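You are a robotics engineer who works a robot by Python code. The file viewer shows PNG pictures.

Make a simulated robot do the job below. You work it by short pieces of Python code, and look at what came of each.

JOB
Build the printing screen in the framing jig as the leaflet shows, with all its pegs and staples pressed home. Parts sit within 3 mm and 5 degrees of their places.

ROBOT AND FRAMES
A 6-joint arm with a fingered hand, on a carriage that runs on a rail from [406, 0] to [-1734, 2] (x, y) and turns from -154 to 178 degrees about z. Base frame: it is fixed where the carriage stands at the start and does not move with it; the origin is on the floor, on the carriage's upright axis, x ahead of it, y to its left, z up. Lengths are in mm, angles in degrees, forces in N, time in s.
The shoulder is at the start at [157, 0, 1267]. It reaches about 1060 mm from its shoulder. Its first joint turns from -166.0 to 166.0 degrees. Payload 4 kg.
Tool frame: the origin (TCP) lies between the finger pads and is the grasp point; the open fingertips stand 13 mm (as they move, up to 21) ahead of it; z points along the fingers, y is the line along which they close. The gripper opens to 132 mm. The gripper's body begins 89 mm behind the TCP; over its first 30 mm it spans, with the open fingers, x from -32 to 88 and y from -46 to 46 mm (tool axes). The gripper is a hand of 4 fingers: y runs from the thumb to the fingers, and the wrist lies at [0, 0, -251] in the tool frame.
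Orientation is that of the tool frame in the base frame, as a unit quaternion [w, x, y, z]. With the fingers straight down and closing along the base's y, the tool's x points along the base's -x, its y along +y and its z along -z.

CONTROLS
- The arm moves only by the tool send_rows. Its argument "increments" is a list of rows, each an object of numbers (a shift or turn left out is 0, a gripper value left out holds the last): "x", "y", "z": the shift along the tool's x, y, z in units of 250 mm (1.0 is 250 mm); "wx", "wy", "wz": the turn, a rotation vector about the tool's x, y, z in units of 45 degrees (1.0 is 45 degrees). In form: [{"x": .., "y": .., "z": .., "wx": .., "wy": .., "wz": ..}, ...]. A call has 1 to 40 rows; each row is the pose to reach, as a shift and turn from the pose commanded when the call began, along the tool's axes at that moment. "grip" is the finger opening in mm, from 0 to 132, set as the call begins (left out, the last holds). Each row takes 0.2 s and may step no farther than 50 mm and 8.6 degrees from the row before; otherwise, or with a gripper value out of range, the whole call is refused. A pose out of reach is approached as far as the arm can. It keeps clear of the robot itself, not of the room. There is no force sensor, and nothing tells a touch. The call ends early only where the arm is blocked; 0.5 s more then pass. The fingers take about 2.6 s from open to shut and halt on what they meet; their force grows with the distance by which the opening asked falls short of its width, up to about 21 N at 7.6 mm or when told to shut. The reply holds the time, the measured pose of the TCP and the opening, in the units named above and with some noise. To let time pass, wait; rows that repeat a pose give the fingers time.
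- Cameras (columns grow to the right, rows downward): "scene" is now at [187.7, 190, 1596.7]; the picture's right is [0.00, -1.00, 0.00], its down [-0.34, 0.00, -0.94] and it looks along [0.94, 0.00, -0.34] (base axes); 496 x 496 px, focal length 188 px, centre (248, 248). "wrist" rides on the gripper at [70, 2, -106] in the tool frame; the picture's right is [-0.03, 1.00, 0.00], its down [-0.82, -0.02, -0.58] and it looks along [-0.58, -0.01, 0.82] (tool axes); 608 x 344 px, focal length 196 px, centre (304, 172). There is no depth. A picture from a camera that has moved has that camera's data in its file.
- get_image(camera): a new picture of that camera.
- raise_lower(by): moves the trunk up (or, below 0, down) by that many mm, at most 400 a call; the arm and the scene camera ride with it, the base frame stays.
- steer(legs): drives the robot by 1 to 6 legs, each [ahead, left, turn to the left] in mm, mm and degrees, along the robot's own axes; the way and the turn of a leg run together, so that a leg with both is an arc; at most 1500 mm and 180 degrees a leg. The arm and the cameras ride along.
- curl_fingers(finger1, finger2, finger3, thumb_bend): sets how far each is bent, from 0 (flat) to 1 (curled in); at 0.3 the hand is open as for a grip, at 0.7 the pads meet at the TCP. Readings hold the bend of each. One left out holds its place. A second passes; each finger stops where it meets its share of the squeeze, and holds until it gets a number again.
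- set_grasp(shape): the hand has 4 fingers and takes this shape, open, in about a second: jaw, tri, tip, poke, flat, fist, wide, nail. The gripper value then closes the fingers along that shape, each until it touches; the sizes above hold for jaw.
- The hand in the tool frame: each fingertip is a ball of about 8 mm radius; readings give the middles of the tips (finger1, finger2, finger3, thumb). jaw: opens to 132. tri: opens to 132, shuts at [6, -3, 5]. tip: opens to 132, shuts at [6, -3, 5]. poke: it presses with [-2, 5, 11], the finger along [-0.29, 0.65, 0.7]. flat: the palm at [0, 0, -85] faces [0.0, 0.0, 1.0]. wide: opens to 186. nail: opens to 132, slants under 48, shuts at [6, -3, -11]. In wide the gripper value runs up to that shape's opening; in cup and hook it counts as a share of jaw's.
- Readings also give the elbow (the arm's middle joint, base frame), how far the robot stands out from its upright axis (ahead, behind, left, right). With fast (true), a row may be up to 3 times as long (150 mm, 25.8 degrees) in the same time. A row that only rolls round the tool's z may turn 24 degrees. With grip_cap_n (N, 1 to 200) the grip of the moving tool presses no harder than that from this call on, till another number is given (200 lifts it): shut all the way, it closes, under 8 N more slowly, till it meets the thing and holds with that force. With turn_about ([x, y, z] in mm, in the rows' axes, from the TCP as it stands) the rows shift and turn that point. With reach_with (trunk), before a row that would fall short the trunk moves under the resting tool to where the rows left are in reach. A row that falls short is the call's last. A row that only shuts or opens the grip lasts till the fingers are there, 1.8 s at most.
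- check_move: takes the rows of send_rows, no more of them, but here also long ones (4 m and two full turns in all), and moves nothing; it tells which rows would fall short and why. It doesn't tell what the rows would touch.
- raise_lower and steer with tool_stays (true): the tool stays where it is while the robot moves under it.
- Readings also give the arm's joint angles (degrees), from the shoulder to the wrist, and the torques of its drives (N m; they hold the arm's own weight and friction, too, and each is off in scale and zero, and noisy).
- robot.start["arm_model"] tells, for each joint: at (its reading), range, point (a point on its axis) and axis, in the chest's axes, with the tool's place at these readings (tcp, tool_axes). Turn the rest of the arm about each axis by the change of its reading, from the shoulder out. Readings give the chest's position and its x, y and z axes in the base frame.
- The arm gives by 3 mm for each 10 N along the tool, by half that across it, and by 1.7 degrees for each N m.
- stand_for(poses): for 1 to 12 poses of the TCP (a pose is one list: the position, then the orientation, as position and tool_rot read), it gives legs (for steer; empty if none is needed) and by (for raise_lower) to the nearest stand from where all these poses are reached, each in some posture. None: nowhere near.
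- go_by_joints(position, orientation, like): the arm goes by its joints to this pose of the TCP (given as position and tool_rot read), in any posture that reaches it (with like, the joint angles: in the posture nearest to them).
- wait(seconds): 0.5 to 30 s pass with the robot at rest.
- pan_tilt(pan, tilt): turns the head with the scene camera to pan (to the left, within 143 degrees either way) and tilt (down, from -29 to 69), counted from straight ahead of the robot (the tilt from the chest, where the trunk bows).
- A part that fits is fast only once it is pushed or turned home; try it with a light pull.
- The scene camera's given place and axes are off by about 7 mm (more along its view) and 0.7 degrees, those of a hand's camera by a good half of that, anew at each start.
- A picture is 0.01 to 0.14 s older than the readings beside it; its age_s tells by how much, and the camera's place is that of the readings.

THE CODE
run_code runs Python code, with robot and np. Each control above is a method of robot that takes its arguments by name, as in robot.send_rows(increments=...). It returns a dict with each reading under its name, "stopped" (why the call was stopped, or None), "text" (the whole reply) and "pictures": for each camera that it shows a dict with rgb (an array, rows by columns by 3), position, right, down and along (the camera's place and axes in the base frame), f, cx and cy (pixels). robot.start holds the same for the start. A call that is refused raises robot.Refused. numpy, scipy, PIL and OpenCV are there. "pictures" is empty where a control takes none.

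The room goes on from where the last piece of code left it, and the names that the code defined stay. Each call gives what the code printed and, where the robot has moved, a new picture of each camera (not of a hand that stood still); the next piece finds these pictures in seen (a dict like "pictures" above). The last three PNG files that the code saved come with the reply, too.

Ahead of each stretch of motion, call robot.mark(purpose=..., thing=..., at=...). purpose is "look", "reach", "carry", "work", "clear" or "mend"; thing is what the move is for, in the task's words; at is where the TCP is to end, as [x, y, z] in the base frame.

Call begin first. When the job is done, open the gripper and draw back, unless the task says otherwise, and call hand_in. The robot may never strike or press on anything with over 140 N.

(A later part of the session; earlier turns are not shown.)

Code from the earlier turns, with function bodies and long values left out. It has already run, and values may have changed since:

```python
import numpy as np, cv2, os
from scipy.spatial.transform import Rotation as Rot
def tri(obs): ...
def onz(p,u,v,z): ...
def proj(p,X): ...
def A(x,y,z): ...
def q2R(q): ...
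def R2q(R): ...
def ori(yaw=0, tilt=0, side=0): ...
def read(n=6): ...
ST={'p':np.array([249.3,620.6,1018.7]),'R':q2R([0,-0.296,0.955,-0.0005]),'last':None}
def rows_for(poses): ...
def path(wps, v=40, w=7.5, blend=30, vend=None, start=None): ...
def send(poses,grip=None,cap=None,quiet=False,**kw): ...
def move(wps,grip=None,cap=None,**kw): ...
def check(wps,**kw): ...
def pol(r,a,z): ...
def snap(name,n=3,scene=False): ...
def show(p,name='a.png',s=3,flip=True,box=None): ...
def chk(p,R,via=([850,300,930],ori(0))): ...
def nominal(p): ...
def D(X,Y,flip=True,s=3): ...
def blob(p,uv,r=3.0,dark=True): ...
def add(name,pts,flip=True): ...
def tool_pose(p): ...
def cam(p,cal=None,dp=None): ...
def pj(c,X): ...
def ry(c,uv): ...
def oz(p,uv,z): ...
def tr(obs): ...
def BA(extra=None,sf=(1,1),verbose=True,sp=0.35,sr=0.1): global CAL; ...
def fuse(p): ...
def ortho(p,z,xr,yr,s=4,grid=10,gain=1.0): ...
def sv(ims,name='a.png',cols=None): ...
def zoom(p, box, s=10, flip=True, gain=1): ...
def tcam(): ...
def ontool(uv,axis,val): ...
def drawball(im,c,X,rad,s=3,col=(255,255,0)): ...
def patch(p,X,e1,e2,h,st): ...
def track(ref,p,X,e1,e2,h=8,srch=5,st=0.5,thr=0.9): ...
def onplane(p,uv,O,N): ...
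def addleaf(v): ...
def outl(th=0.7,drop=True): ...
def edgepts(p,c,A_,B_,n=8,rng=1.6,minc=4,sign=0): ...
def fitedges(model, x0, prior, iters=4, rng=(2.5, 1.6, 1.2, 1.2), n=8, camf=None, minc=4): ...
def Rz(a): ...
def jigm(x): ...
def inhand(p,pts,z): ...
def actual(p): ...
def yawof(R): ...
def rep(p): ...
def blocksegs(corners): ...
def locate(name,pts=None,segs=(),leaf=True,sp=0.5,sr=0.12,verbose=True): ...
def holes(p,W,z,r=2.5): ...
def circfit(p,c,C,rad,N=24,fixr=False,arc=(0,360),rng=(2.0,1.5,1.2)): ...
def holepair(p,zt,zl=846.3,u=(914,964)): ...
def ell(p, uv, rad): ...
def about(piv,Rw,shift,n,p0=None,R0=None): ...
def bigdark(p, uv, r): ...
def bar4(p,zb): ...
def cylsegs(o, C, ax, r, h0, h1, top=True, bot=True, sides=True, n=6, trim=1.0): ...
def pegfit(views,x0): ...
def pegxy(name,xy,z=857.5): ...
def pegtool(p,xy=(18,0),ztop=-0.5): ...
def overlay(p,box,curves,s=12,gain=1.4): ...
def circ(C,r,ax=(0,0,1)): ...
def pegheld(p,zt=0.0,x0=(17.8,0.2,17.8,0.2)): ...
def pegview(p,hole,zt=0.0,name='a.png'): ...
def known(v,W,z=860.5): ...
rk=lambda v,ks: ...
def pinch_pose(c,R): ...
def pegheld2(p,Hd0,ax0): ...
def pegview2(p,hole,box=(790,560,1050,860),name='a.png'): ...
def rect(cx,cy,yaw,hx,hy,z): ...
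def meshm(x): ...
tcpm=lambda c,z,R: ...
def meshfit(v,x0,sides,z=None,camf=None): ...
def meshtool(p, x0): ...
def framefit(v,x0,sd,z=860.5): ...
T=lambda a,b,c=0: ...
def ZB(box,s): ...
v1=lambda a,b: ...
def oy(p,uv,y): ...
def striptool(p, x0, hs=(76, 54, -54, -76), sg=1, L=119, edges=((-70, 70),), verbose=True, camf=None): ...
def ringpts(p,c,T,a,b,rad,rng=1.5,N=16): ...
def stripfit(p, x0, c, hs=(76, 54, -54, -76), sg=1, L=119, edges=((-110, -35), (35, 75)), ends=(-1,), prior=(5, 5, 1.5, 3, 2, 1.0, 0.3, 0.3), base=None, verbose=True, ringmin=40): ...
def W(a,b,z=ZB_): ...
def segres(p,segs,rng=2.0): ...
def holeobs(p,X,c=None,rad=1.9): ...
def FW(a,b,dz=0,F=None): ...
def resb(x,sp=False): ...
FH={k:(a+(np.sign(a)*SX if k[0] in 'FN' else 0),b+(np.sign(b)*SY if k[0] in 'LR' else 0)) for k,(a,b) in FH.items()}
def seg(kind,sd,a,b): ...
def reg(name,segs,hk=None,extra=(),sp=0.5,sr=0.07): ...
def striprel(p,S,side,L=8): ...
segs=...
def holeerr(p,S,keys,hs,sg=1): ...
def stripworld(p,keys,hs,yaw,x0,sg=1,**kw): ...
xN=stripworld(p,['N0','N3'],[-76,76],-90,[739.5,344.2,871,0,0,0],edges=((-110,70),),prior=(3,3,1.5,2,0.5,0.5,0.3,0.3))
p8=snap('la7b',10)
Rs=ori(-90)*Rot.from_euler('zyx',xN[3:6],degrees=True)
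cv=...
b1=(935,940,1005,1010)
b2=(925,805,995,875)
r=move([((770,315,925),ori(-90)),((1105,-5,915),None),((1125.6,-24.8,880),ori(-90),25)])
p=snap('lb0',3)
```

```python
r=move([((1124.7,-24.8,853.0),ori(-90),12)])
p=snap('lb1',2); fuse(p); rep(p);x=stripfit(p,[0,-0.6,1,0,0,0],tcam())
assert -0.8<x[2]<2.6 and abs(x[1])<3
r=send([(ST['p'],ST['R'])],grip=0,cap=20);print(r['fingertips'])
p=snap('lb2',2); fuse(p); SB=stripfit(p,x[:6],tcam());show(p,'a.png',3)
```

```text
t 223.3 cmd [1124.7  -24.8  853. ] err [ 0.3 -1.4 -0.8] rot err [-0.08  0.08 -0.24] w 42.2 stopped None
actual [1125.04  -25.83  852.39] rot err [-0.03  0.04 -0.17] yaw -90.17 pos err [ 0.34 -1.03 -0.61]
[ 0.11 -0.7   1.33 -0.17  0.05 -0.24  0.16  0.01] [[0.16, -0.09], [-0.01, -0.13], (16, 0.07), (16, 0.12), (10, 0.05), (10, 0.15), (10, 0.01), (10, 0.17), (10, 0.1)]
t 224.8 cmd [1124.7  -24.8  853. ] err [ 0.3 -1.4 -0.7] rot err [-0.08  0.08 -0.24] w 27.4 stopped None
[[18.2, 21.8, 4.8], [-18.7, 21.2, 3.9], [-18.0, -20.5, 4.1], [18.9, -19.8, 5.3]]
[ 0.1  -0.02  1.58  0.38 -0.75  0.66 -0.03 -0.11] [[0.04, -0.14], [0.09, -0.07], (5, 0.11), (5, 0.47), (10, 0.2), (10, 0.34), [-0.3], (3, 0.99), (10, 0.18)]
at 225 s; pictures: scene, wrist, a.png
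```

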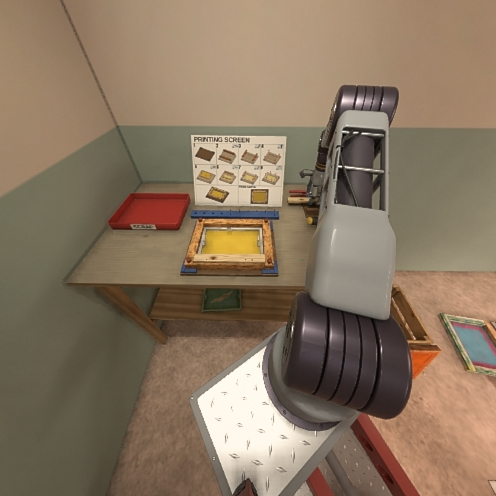

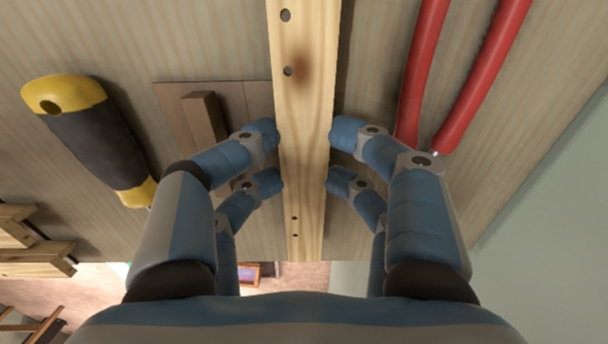

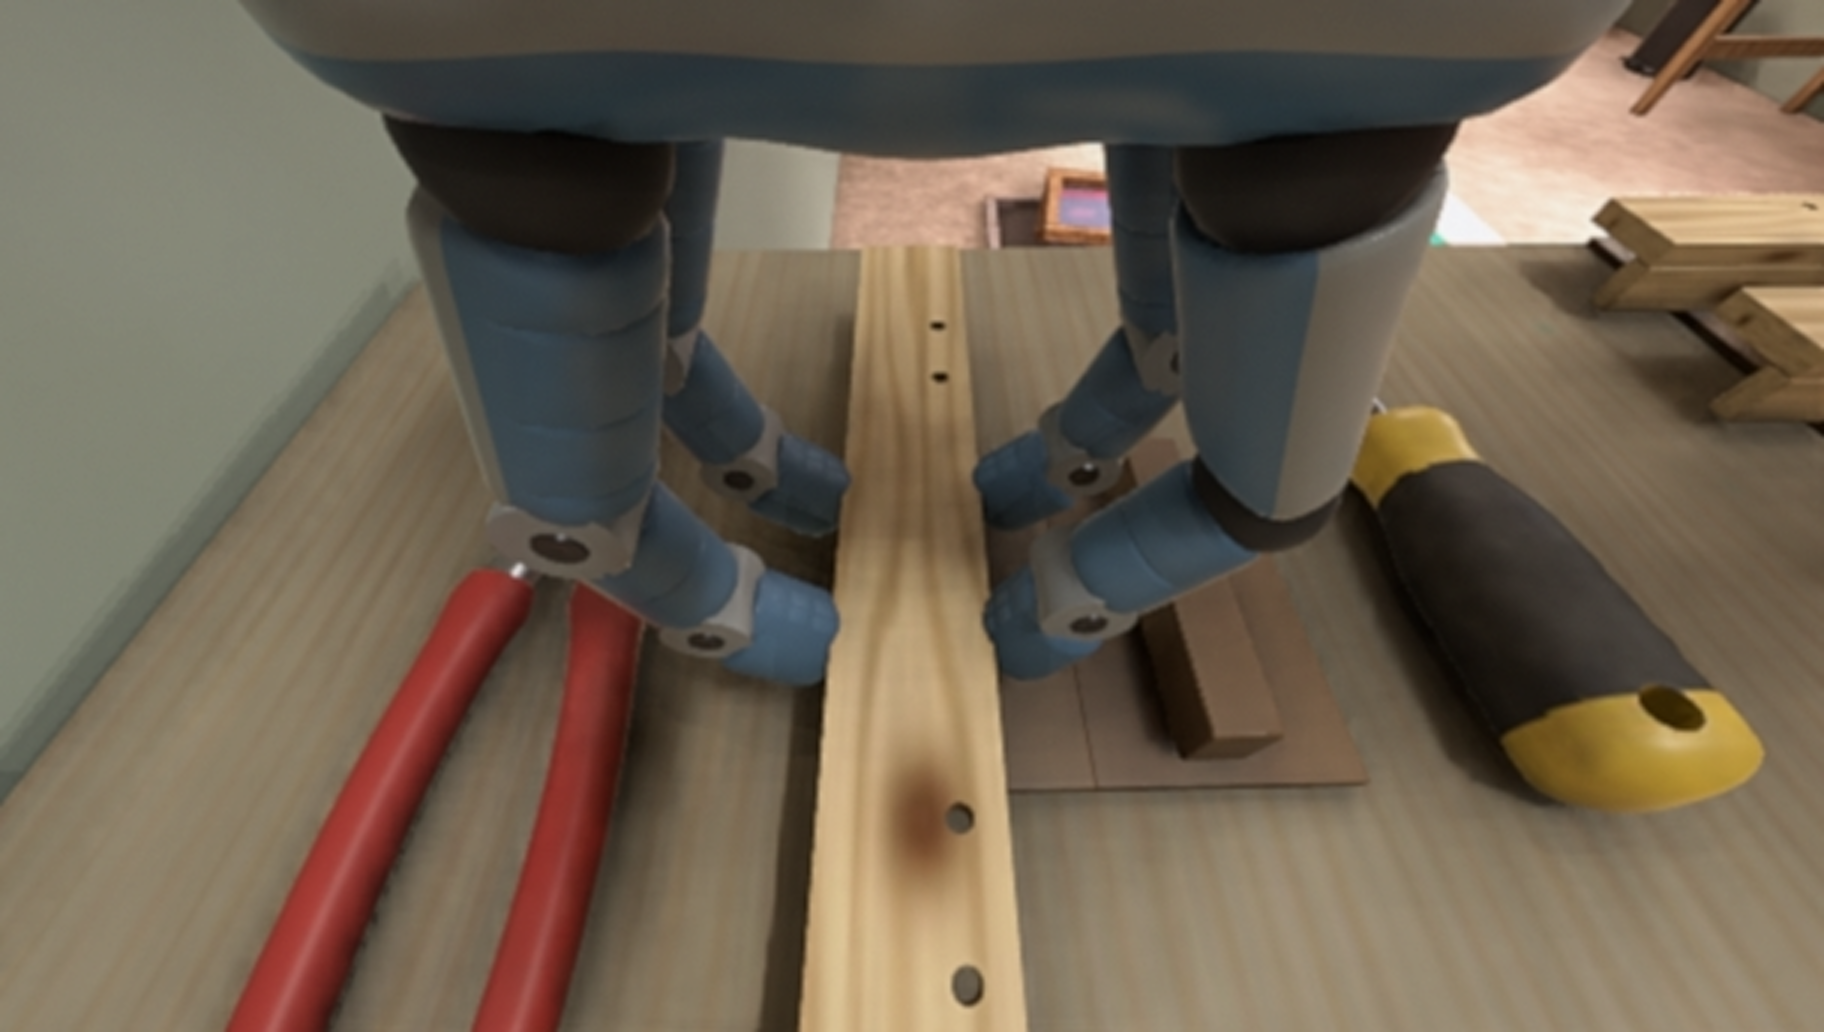

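```python
SB=stripfit(p,[0.1,0.9,0.5,1.0,0,0],tcam());SB=stripfit(p,SB[:6],tcam())
robot.mark(purpose='carry',thing='long strip',at=[934,344,876])
r=move([((1124.7,-24.8,892),ori(-90),10),((1115,-20,905),ori(-86),15)]);print(r['fingertips'])
p=snap('lb3',2); fuse(p); SB=stripfit(p,SB[:6],tcam())
assert r['gripper_width']>26 and abs(SB[2])<3
yw=90+SB[3]+0.2
check([((980,110,945),ori(0)),((933,344.5,935),ori(yw)),((933,344.5,895),None,12)])
```

```text
[ 0.17  0.43  0.89  0.74 -0.35  0.06  0.13  0.02] [[0.15, -0.02], [0.04, -0.08], (16, 0.05), (16, 0.05), (10, 0.1), (10, 0.1), (10, 0.1), (10, 0.1), (10, 0.1)]
[ 0.17  0.43  0.9   0.74 -0.36  0.07  0.13  0.02] [[0.15, -0.02], [0.04, -0.07], (16, 0.05), (16, 0.05), (10, 0.1), (10, 0.1), (10, 0.1), (10, 0.09), (10, 0.1)]
t 226.5 cmd [1115.  -20.  905.] err [-0.1 -1.   0.5] rot err [-0.08 -0.08 -0.11] w 27.4 stopped None
[[18.2, 21.8, 4.8], [-18.7, 21.2, 3.9], [-18.0, -20.5, 4.1], [18.9, -19.8, 5.3]]
[ 0.18  0.43  0.94  0.74 -0.45  0.06  0.08  0.09] [[0.14, -0.0], [0.05, -0.02], (16, 0.1), (16, 0.16), (10, 0.24), (9, 0.29), (10, 0.15), (10, 0.15), (9, 0.21)]
every row is in reach
fingertips at the last pose, as now bent (base frame): [[911.0, 325.0, 890.0], [910.0, 361.0, 891.0], [952.0, 362.0, 891.0], [953.0, 325.0, 890.0]]
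at 227 s; pictures: scene, wrist
```

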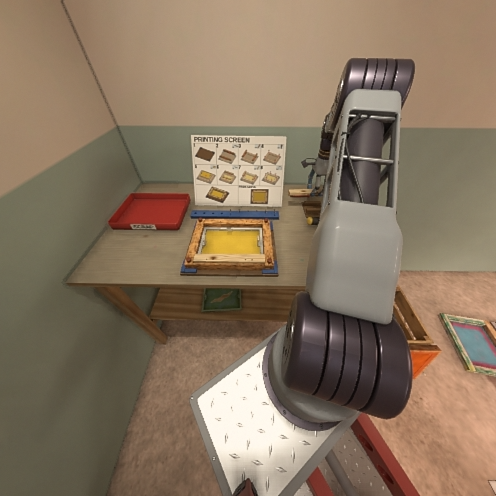

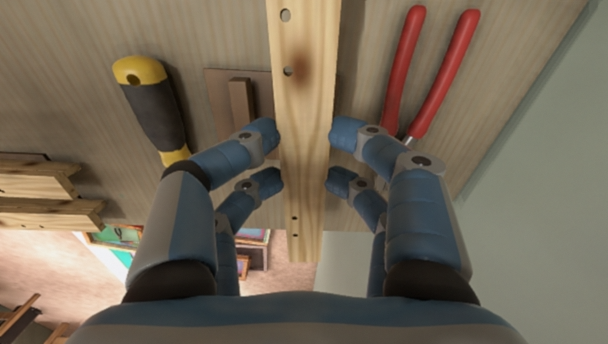

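```python
def toolfor(c,yaw,S,roll=False):
    Rs=Rot.from_euler('zyx',[S[3],S[4],S[5] if roll else 0],degrees=True);R=ori(yaw)*Rs.inv();return np.array(c,float)-R.apply(S[:3]),R
tp,Rp=toolfor([933.2,344.2,893.5],90.07+0.1,SB);print(tp,yawof(Rp))
r=move([((980,110,945),ori(0)),((tp[0],tp[1],935),Rp),(tp,None,12)])
p=snap('lb4',3); fuse(p); rep(p); show(p,'a.png',3)
SB=stripfit(p,SB[:6],tcam());holeerr(p,SB,['F3','F0'],[-76,76])
```

```text
[933.62995569 344.39357664 894.43527871] 90.91242640231424
t 232.7 cmd [933.6 344.4 894.4] err [-0.1  0.1 -2.3] rot err [ 0.04 -0.4  -0.1 ] w 27.3 stopped None
actual [933.44 344.39 893.09] rot err [ 0.07 -0.27 -0.06] yaw 90.85 pos err [-0.19 -0.   -1.34]
[ 0.1   0.32  1.18  0.69 -0.75  0.94  0.19 -0.04] [[-0.03, 0.18], [0.0, 0.14], (16, 0.1), (16, 0.06), (10, 0.1), (10, 0.1), (10, 0.1), (10, 0.11), (10, 0.11)]
hole offsets [[-1.06, 0.05, 31.43], [-0.79, 0.06, 30.41]]
at 233 s; pictures: scene, wrist, a.png
```

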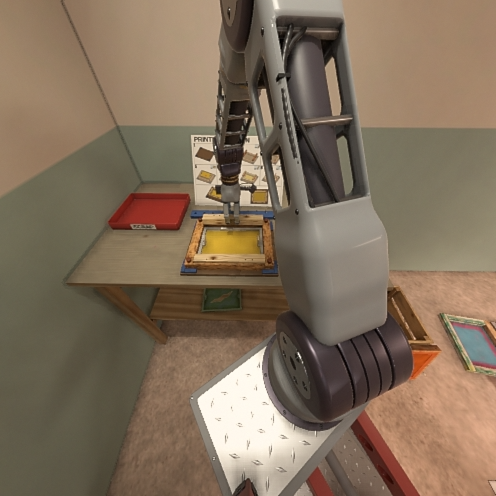

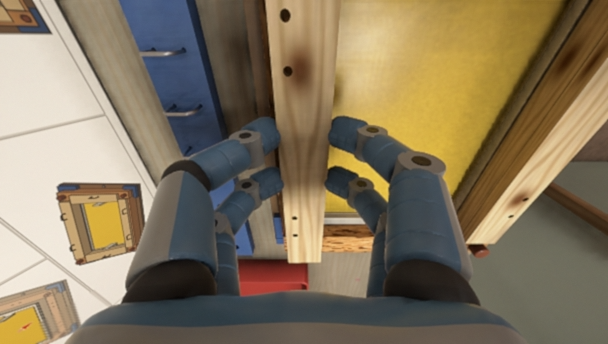

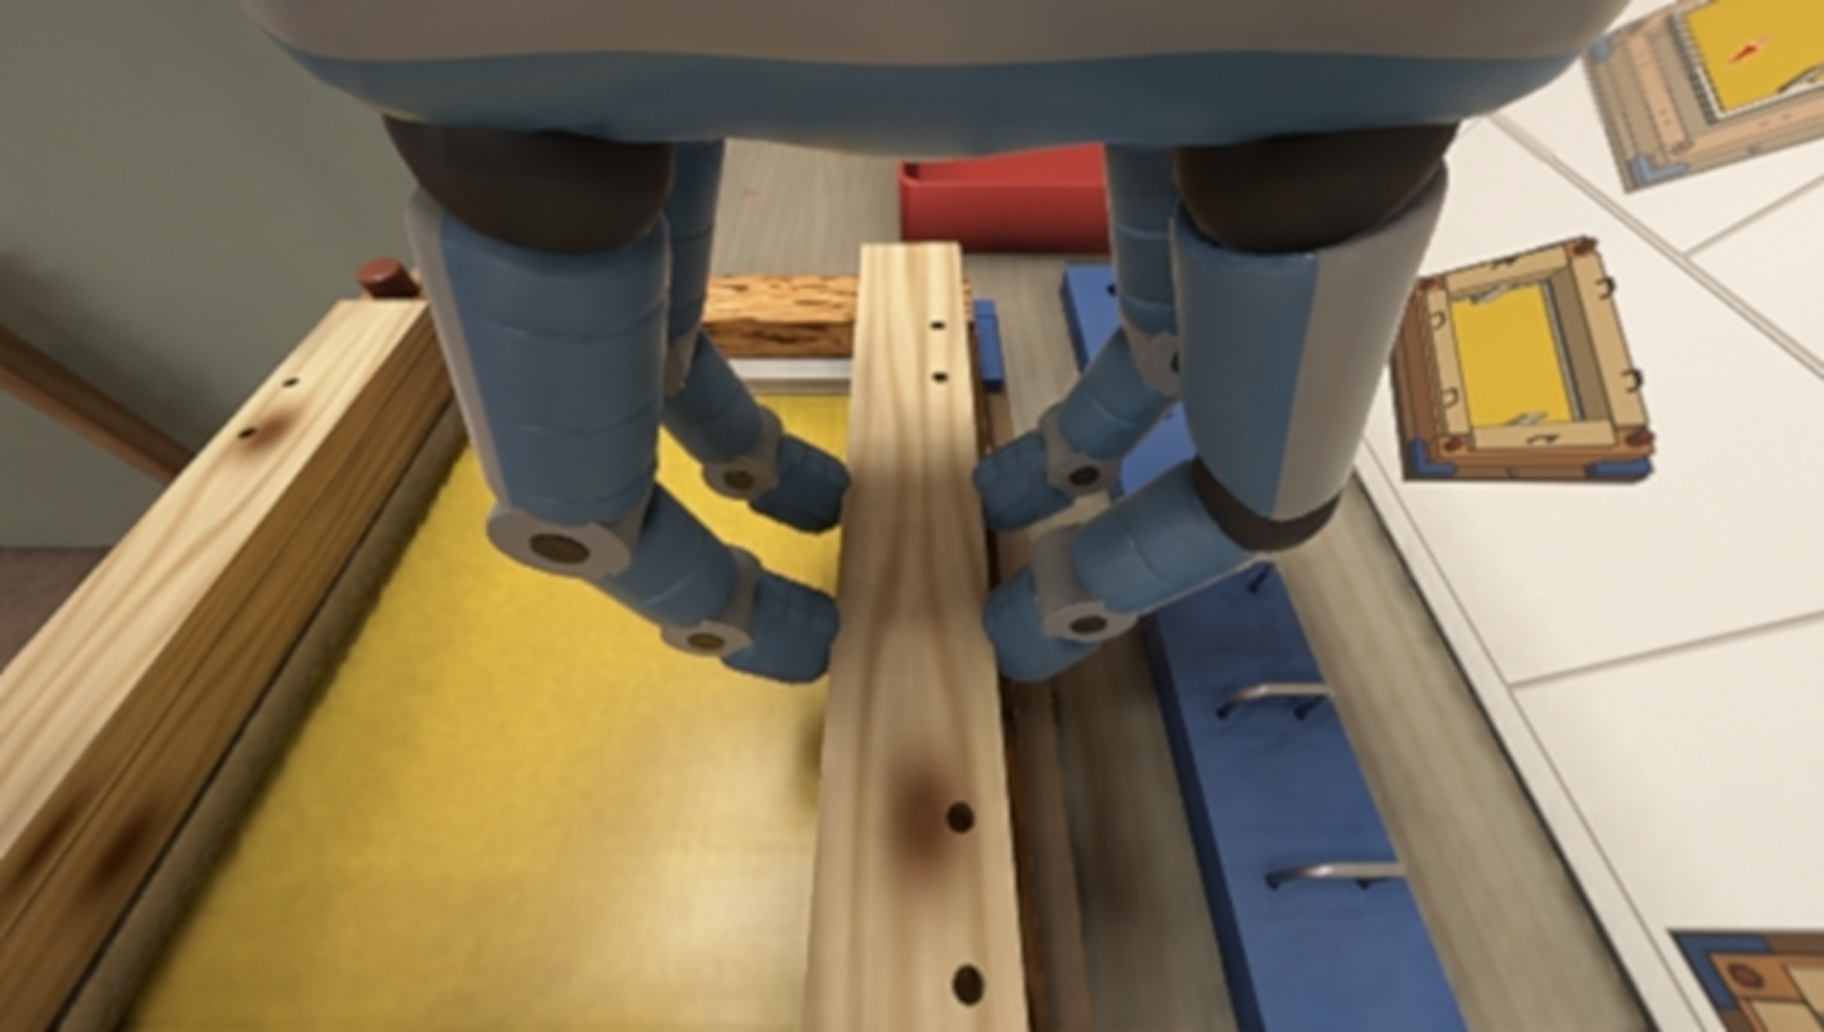

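```python
segsF=[('o','L',32,70),('mo','L',32,68),('mi','L',36,68),('o','F',-75,-20)]
segres(p,segsF)
RsN=ori(-90)*Rot.from_euler('zyx',xN[3:6],degrees=True)
NH=[xN[:3]+RsN.apply([a,-8,0]) for a in(-76,-54,54,76)]
print(np.array([oz(p,blob(p,D(*u),2.4),870.4) for u in[(246,433),(291,382)]])-NH[2:])
reg('lb4',segsF,[]);holeerr(p,SB,['F3','F0'],[-76,76])
p8=snap('lb4b',10);p8['tp'],p8['tR'],p8['dp']=p['tp'],p['tR'],p['dp']
cv=[(cam(p),circ(FW(*FH[k]),1.8),(0,255,0)) for k in('F0','F1')]+[(cam(p),seg(*k),(0,255,0)) for k in segsF]
sv([zoom(p8,(920,930,1060,1030),18,gain=4),overlay(p8,(920,930,1060,1030),cv,s=18,gain=4),zoom(p8,(690,230,970,420),9),overlay(p8,(690,230,970,420),cv,s=9,gain=1)],'a.png',2)
```

```text
('o', 'L', 32, 70) 7 [ 0.8 -3.5 -3.3 -0.6 -0.6 -3.7 -2.3]
('mo', 'L', 32, 68) 8 [1.5 1.5 1.5 1.5 1.5 1.5 1.4 1.6]
('mi', 'L', 36, 68) 8 [0.4 0.4 0.4 0.4 0.4 0.4 0.4 0.4]
('o', 'F', -75, -20) 5 [-0.8  0.   0.   0.4 -1.4]
[[ 1.69595082 -0.01349662  0.26856783]
 [ 1.26802571  0.17588504  0.34001115]]
lb4 n 0 22 dp [-0.09 -0.35 -0.16 -0.01 -0.    0.02] rms 0.71
actual [933.35 344.05 892.94] rot err [ 0.06 -0.27 -0.05] yaw 90.86 pos err [-0.28 -0.35 -1.5 ]
hole offsets [[-1.17, -0.29, 31.26], [-0.86, -0.29, 30.26]]
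at 233 s; pictures: a.png
```

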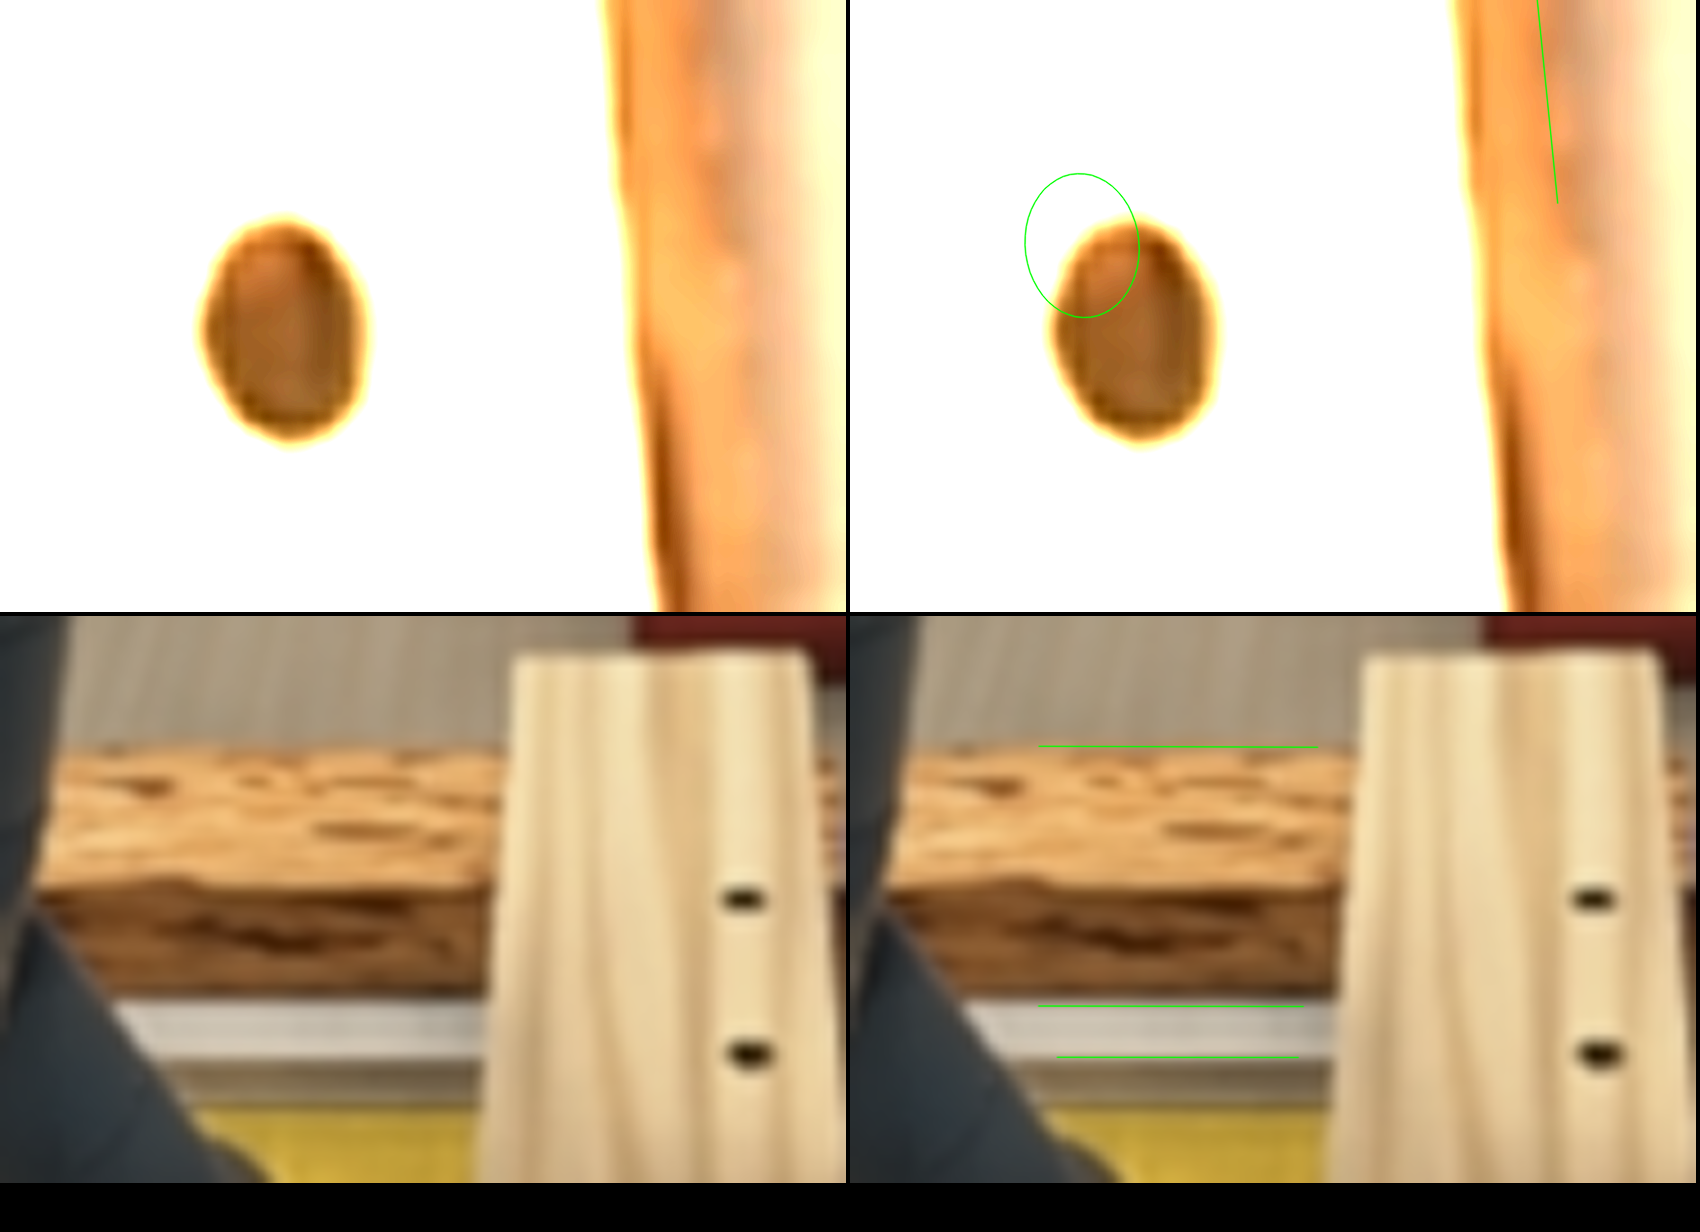

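```python
r=move([(ST['p']+[0.5,0.1,-13.5],None,3)])
p=snap('lb5',4); fuse(p); rep(p)
SB=stripfit(p,SB[:6],tcam());reg('lb5',segsF,[]);holeerr(p,SB,['F3','F0'],[-76,76])
cv=[(cam(p),circ(FW(*FH[k]),1.8),(0,255,0)) for k in('F0','F1')]+[(cam(p),seg(*k),(0,255,0)) for k in segsF]
sv([zoom(p,(920,930,1060,1030),18,gain=4),overlay(p,(920,930,1060,1030),cv,s=18,gain=4),zoom(p,(690,200,970,390),9),overlay(p,(690,200,970,390),cv,s=9,gain=1)],'a.png',2)
```

```text
t 234.4 cmd [934.1 344.5 880.9] err [-0.6 -0.3 -1.9] rot err [ 0.04 -0.4  -0.1 ] w 27.3 stopped None
actual [933.91 343.57 880.13] rot err [ 0.06 -0.25 -0.06] yaw 90.85 pos err [-0.22 -0.92 -0.8 ]
[ 0.12  0.35  1.16  0.67 -0.72  0.75  0.17 -0.04] [[0.03, 0.14], [0.06, 0.07], (16, 0.1), (16, 0.06), (10, 0.09), (10, 0.2), (10, 0.1), (10, 0.15), (10, 0.09)]
lb5 n 0 21 dp [-0.78 -0.15 -0.    0.01  0.01 -0.02] rms 0.7
actual [933.14 343.42 880.13] rot err [ 0.07 -0.25 -0.08] yaw 90.83 pos err [-0.99 -1.07 -0.8 ]
hole offsets [[-1.39, -0.93, 18.42], [-1.12, -0.93, 17.48]]
at 234 s; pictures: scene, wrist, a.png
```

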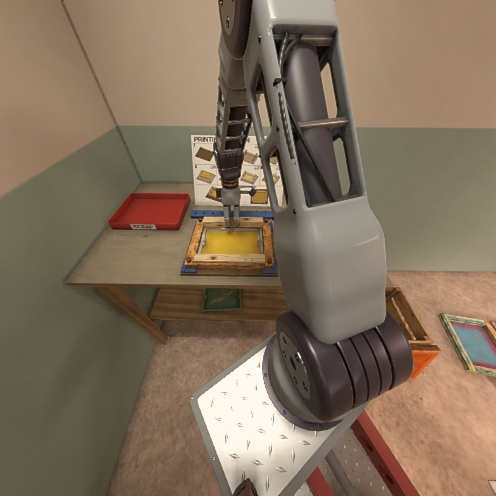

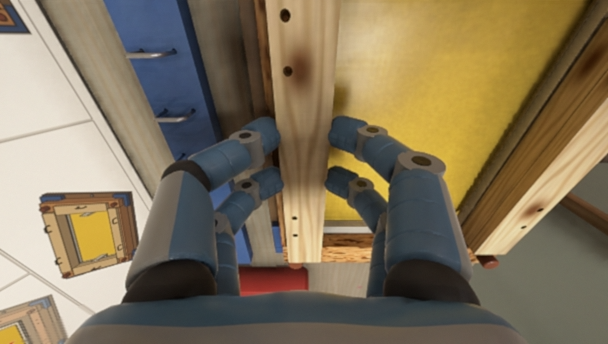

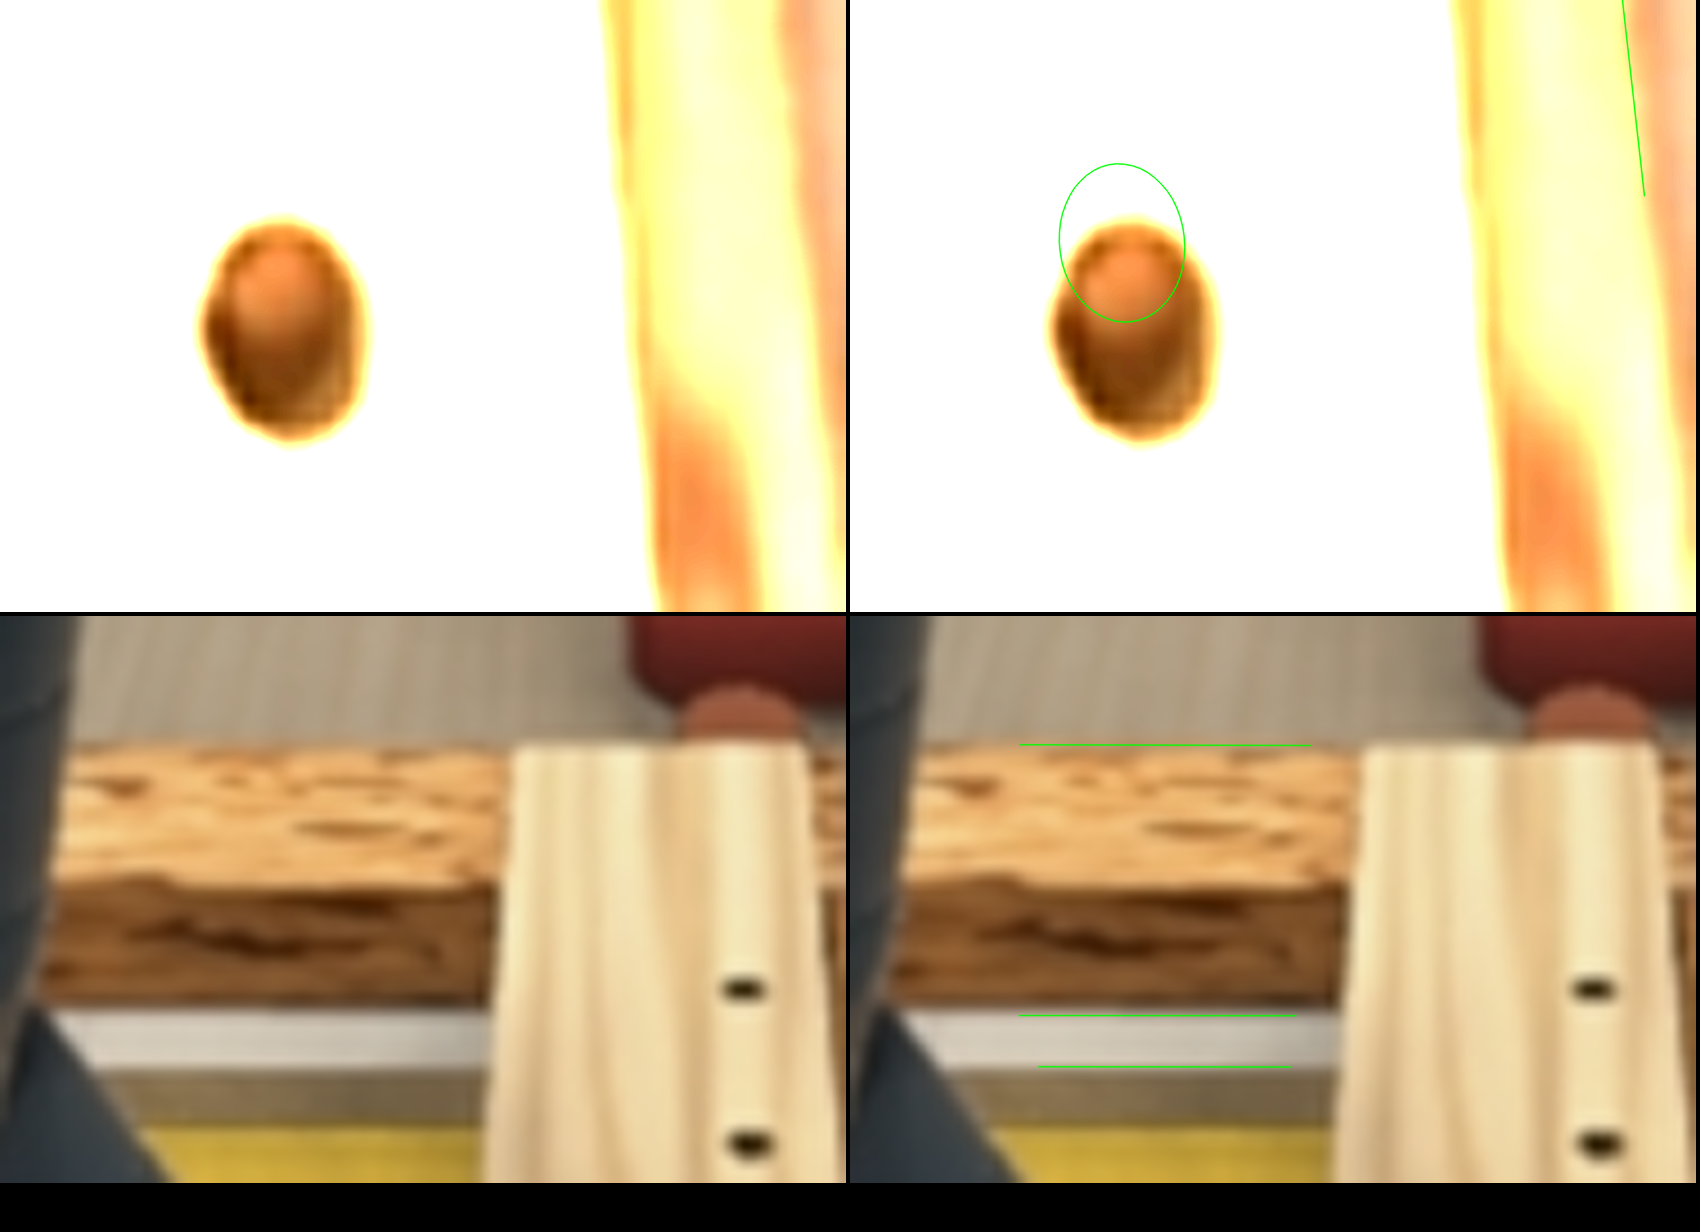

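```python
r=move([(ST['p']+[1.5,0.8,-4.0],None,2)]);print(r['fingertips'])
p=snap('lb6',4); fuse(p); rep(p)
SB=stripfit(p,SB[:6],tcam());reg('lb6',segsF,[]);holeerr(p,SB,['F3','F0'],[-76,76])
cv=[(cam(p),circ(FW(*FH[k]),1.8),(0,255,0)) for k in('F0','F1')]+[(cam(p),seg(*k),(0,255,0)) for k in segsF]
sv([zoom(p,(920,930,1060,1030),18,gain=4),overlay(p,(920,930,1060,1030),cv,s=18,gain=4),zoom(p,(690,200,970,390),9),overlay(p,(690,200,970,390),cv,s=9,gain=1)],'a.png',2)
```

```text
t 235.5 cmd [935.6 345.3 876.9] err [-1.2  0.4 -0.5] rot err [ 0.04 -0.4  -0.1 ] w 27.3 stopped None
[[18.2, 21.8, 4.8], [-18.2, 20.9, 3.1], [-18.0, -20.5, 4.1], [18.9, -19.8, 5.3]]
actual [935.2  345.87 876.91] rot err [ 0.08 -0.24 -0.07] yaw 90.84 pos err [-0.43  0.57 -0.03]
[ 0.1   0.33  1.04  0.66 -0.71  0.11  0.14 -0.02] [[0.01, 0.17], [0.04, 0.11], (16, 0.07), (16, 0.08), (10, 0.1), (10, 0.11), (10, 0.1), (10, 0.15), (9, 0.08)]
lb6 n 0 22 dp [-0.58 -1.03 -0.71 -0.01 -0.   -0.  ] rms 0.83
actual [934.63 344.84 876.2 ] rot err [ 0.07 -0.25 -0.07] yaw 90.84 pos err [-1.   -0.45 -0.74]
hole offsets [[0.1, 0.51, 14.49], [0.4, 0.51, 13.59]]
at 235 s; pictures: scene, wrist, a.png
```

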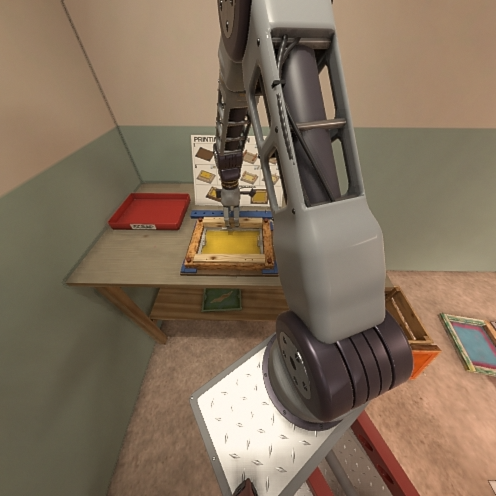

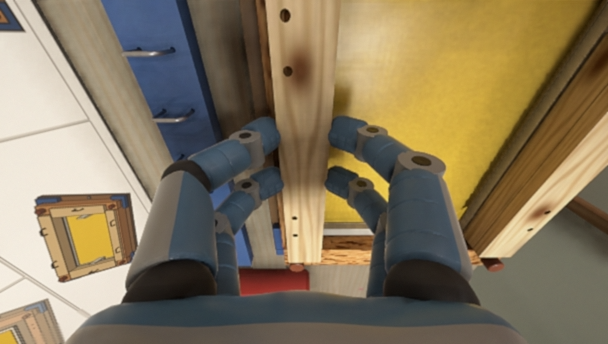

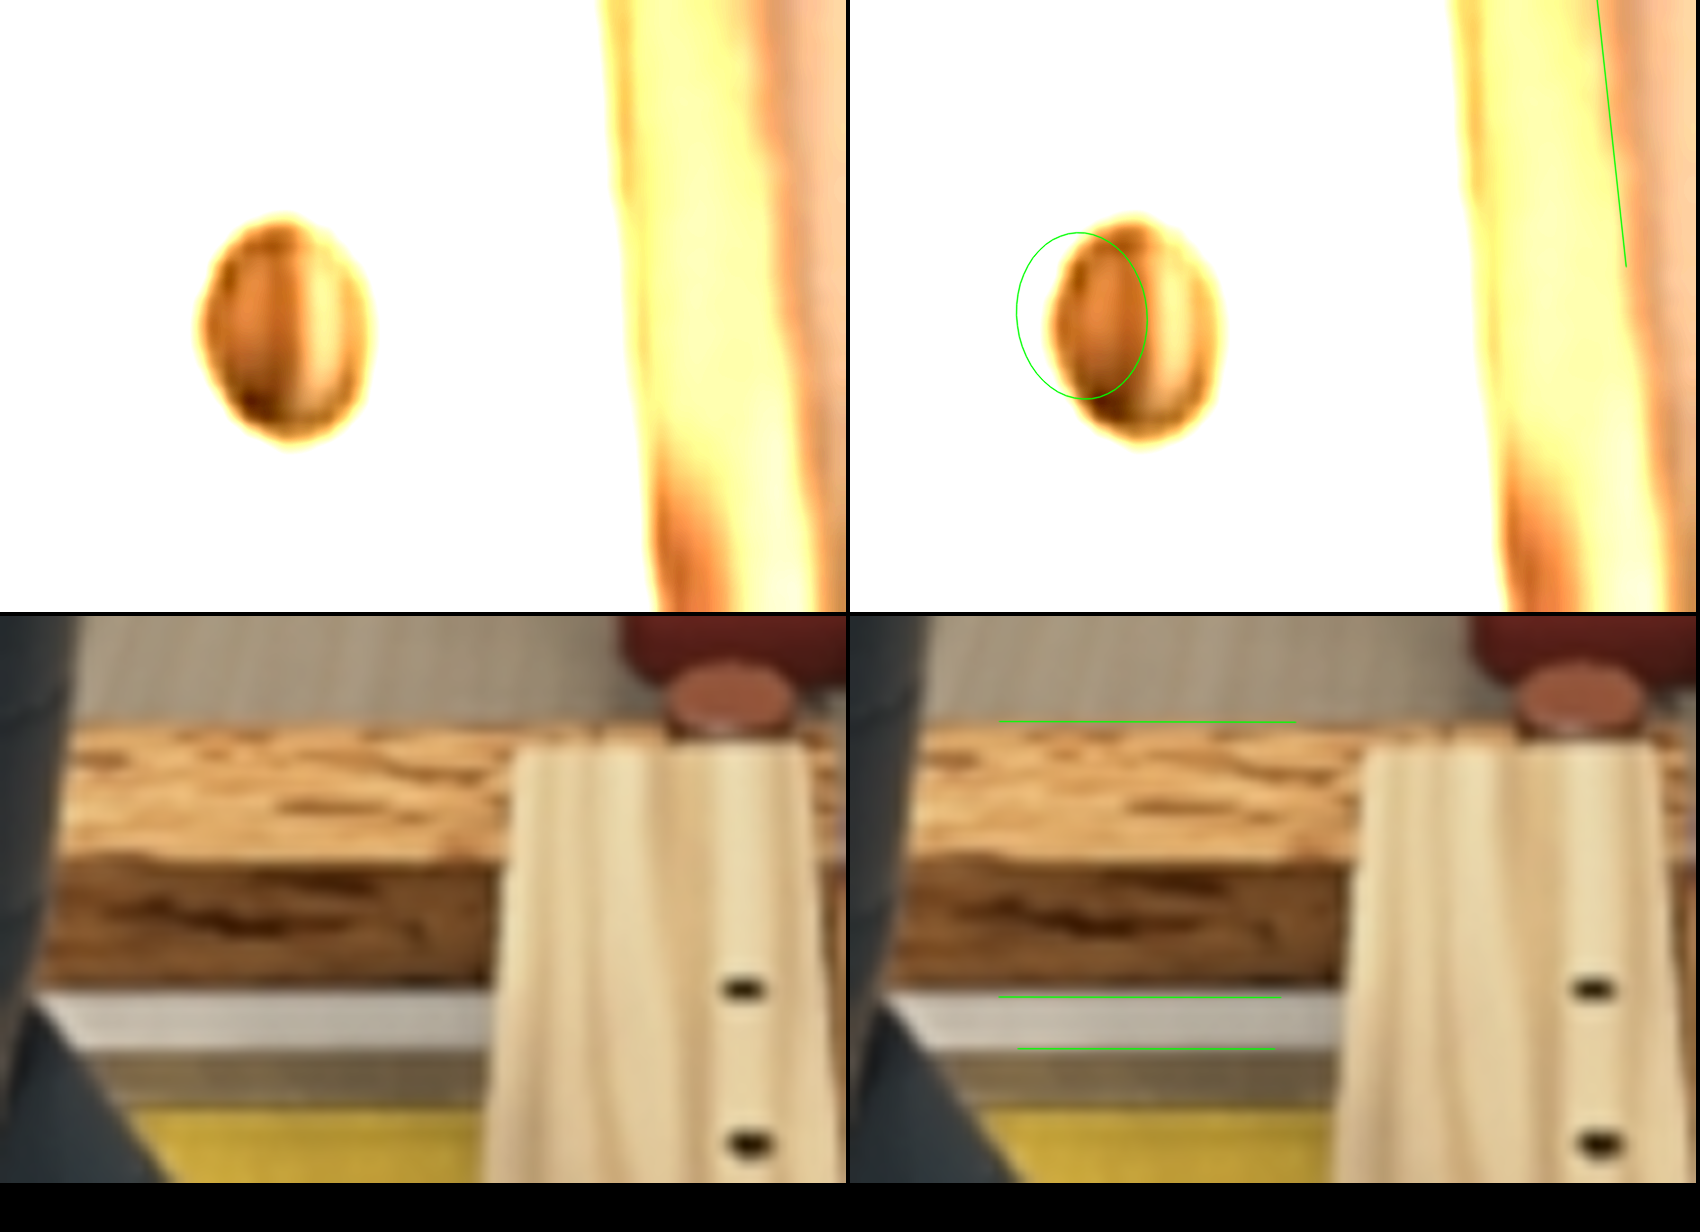

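```python
robot.mark(purpose='clear',thing='long strip',at=[935,345,905])
r=send([(ST['p'],ST['R'])],grip=42);print(r['fingertips'])
r=move([(ST['p']+[0,0,26],None,15)])
p=snap('lb7',6); fuse(p); rep(p);show(p,'b.png',3)
reg('lb7',segsF,[])
xF=stripworld(p,['F3','F0'],[-76,76],90,[934,344.2,870.4,0,0,0],edges=((-110,70),),prior=(3,3,1.5,2,0.5,0.5,0.3,0.3))
cv=[(cam(p),circ(FW(*FH[k]),1.8),(0,255,0)) for k in('F0','F1')]+[(cam(p),seg(*k),(0,255,0)) for k in segsF]
sv([zoom(p,(910,930,1050,1030),18,gain=2),overlay(p,(910,930,1050,1030),cv,s=18,gain=2)],'a.png',2)
```

```text
t 236.8 cmd [935.6 345.3 876.9] err [-1.2  0.5 -0.3] rot err [ 0.04 -0.4  -0.1 ] w 43.1 stopped None
[[17.8, 29.5, 5.4], [-18.1, 28.3, 5.4], [-17.5, -29.0, 6.5], [18.6, -29.1, 5.1]]
t 237.9 cmd [935.6 345.3 902.9] err [-0.5 -1.5 -0.6] rot err [ 0.04 -0.4  -0.1 ] w 42.7 stopped None
actual [934.96 344.75 902.02] rot err [ 0.05 -0.35 -0.08] yaw 90.83 pos err [-0.67 -0.55 -0.92]
lb7 n 0 22 dp [-0.65 -0.23 -0.16 -0.    0.   -0.  ] rms 0.62
actual [934.32 344.51 901.85] rot err [ 0.04 -0.35 -0.08] yaw 90.83 pos err [-1.31 -0.78 -1.08]
[934.46 345.26 870.16  -0.11  -0.12   0.1    0.13  -0.09] [[0.08, 0.11], [0.06, 0.14], (16, 0.07), (16, 0.06), (10, 0.11), (10, 0.24), (10, 0.2)]
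hole offsets [[0.36, 1.03, 9.17], [0.46, 1.03, 8.85]]
at 238 s; pictures: scene, wrist, b.png, a.png
```

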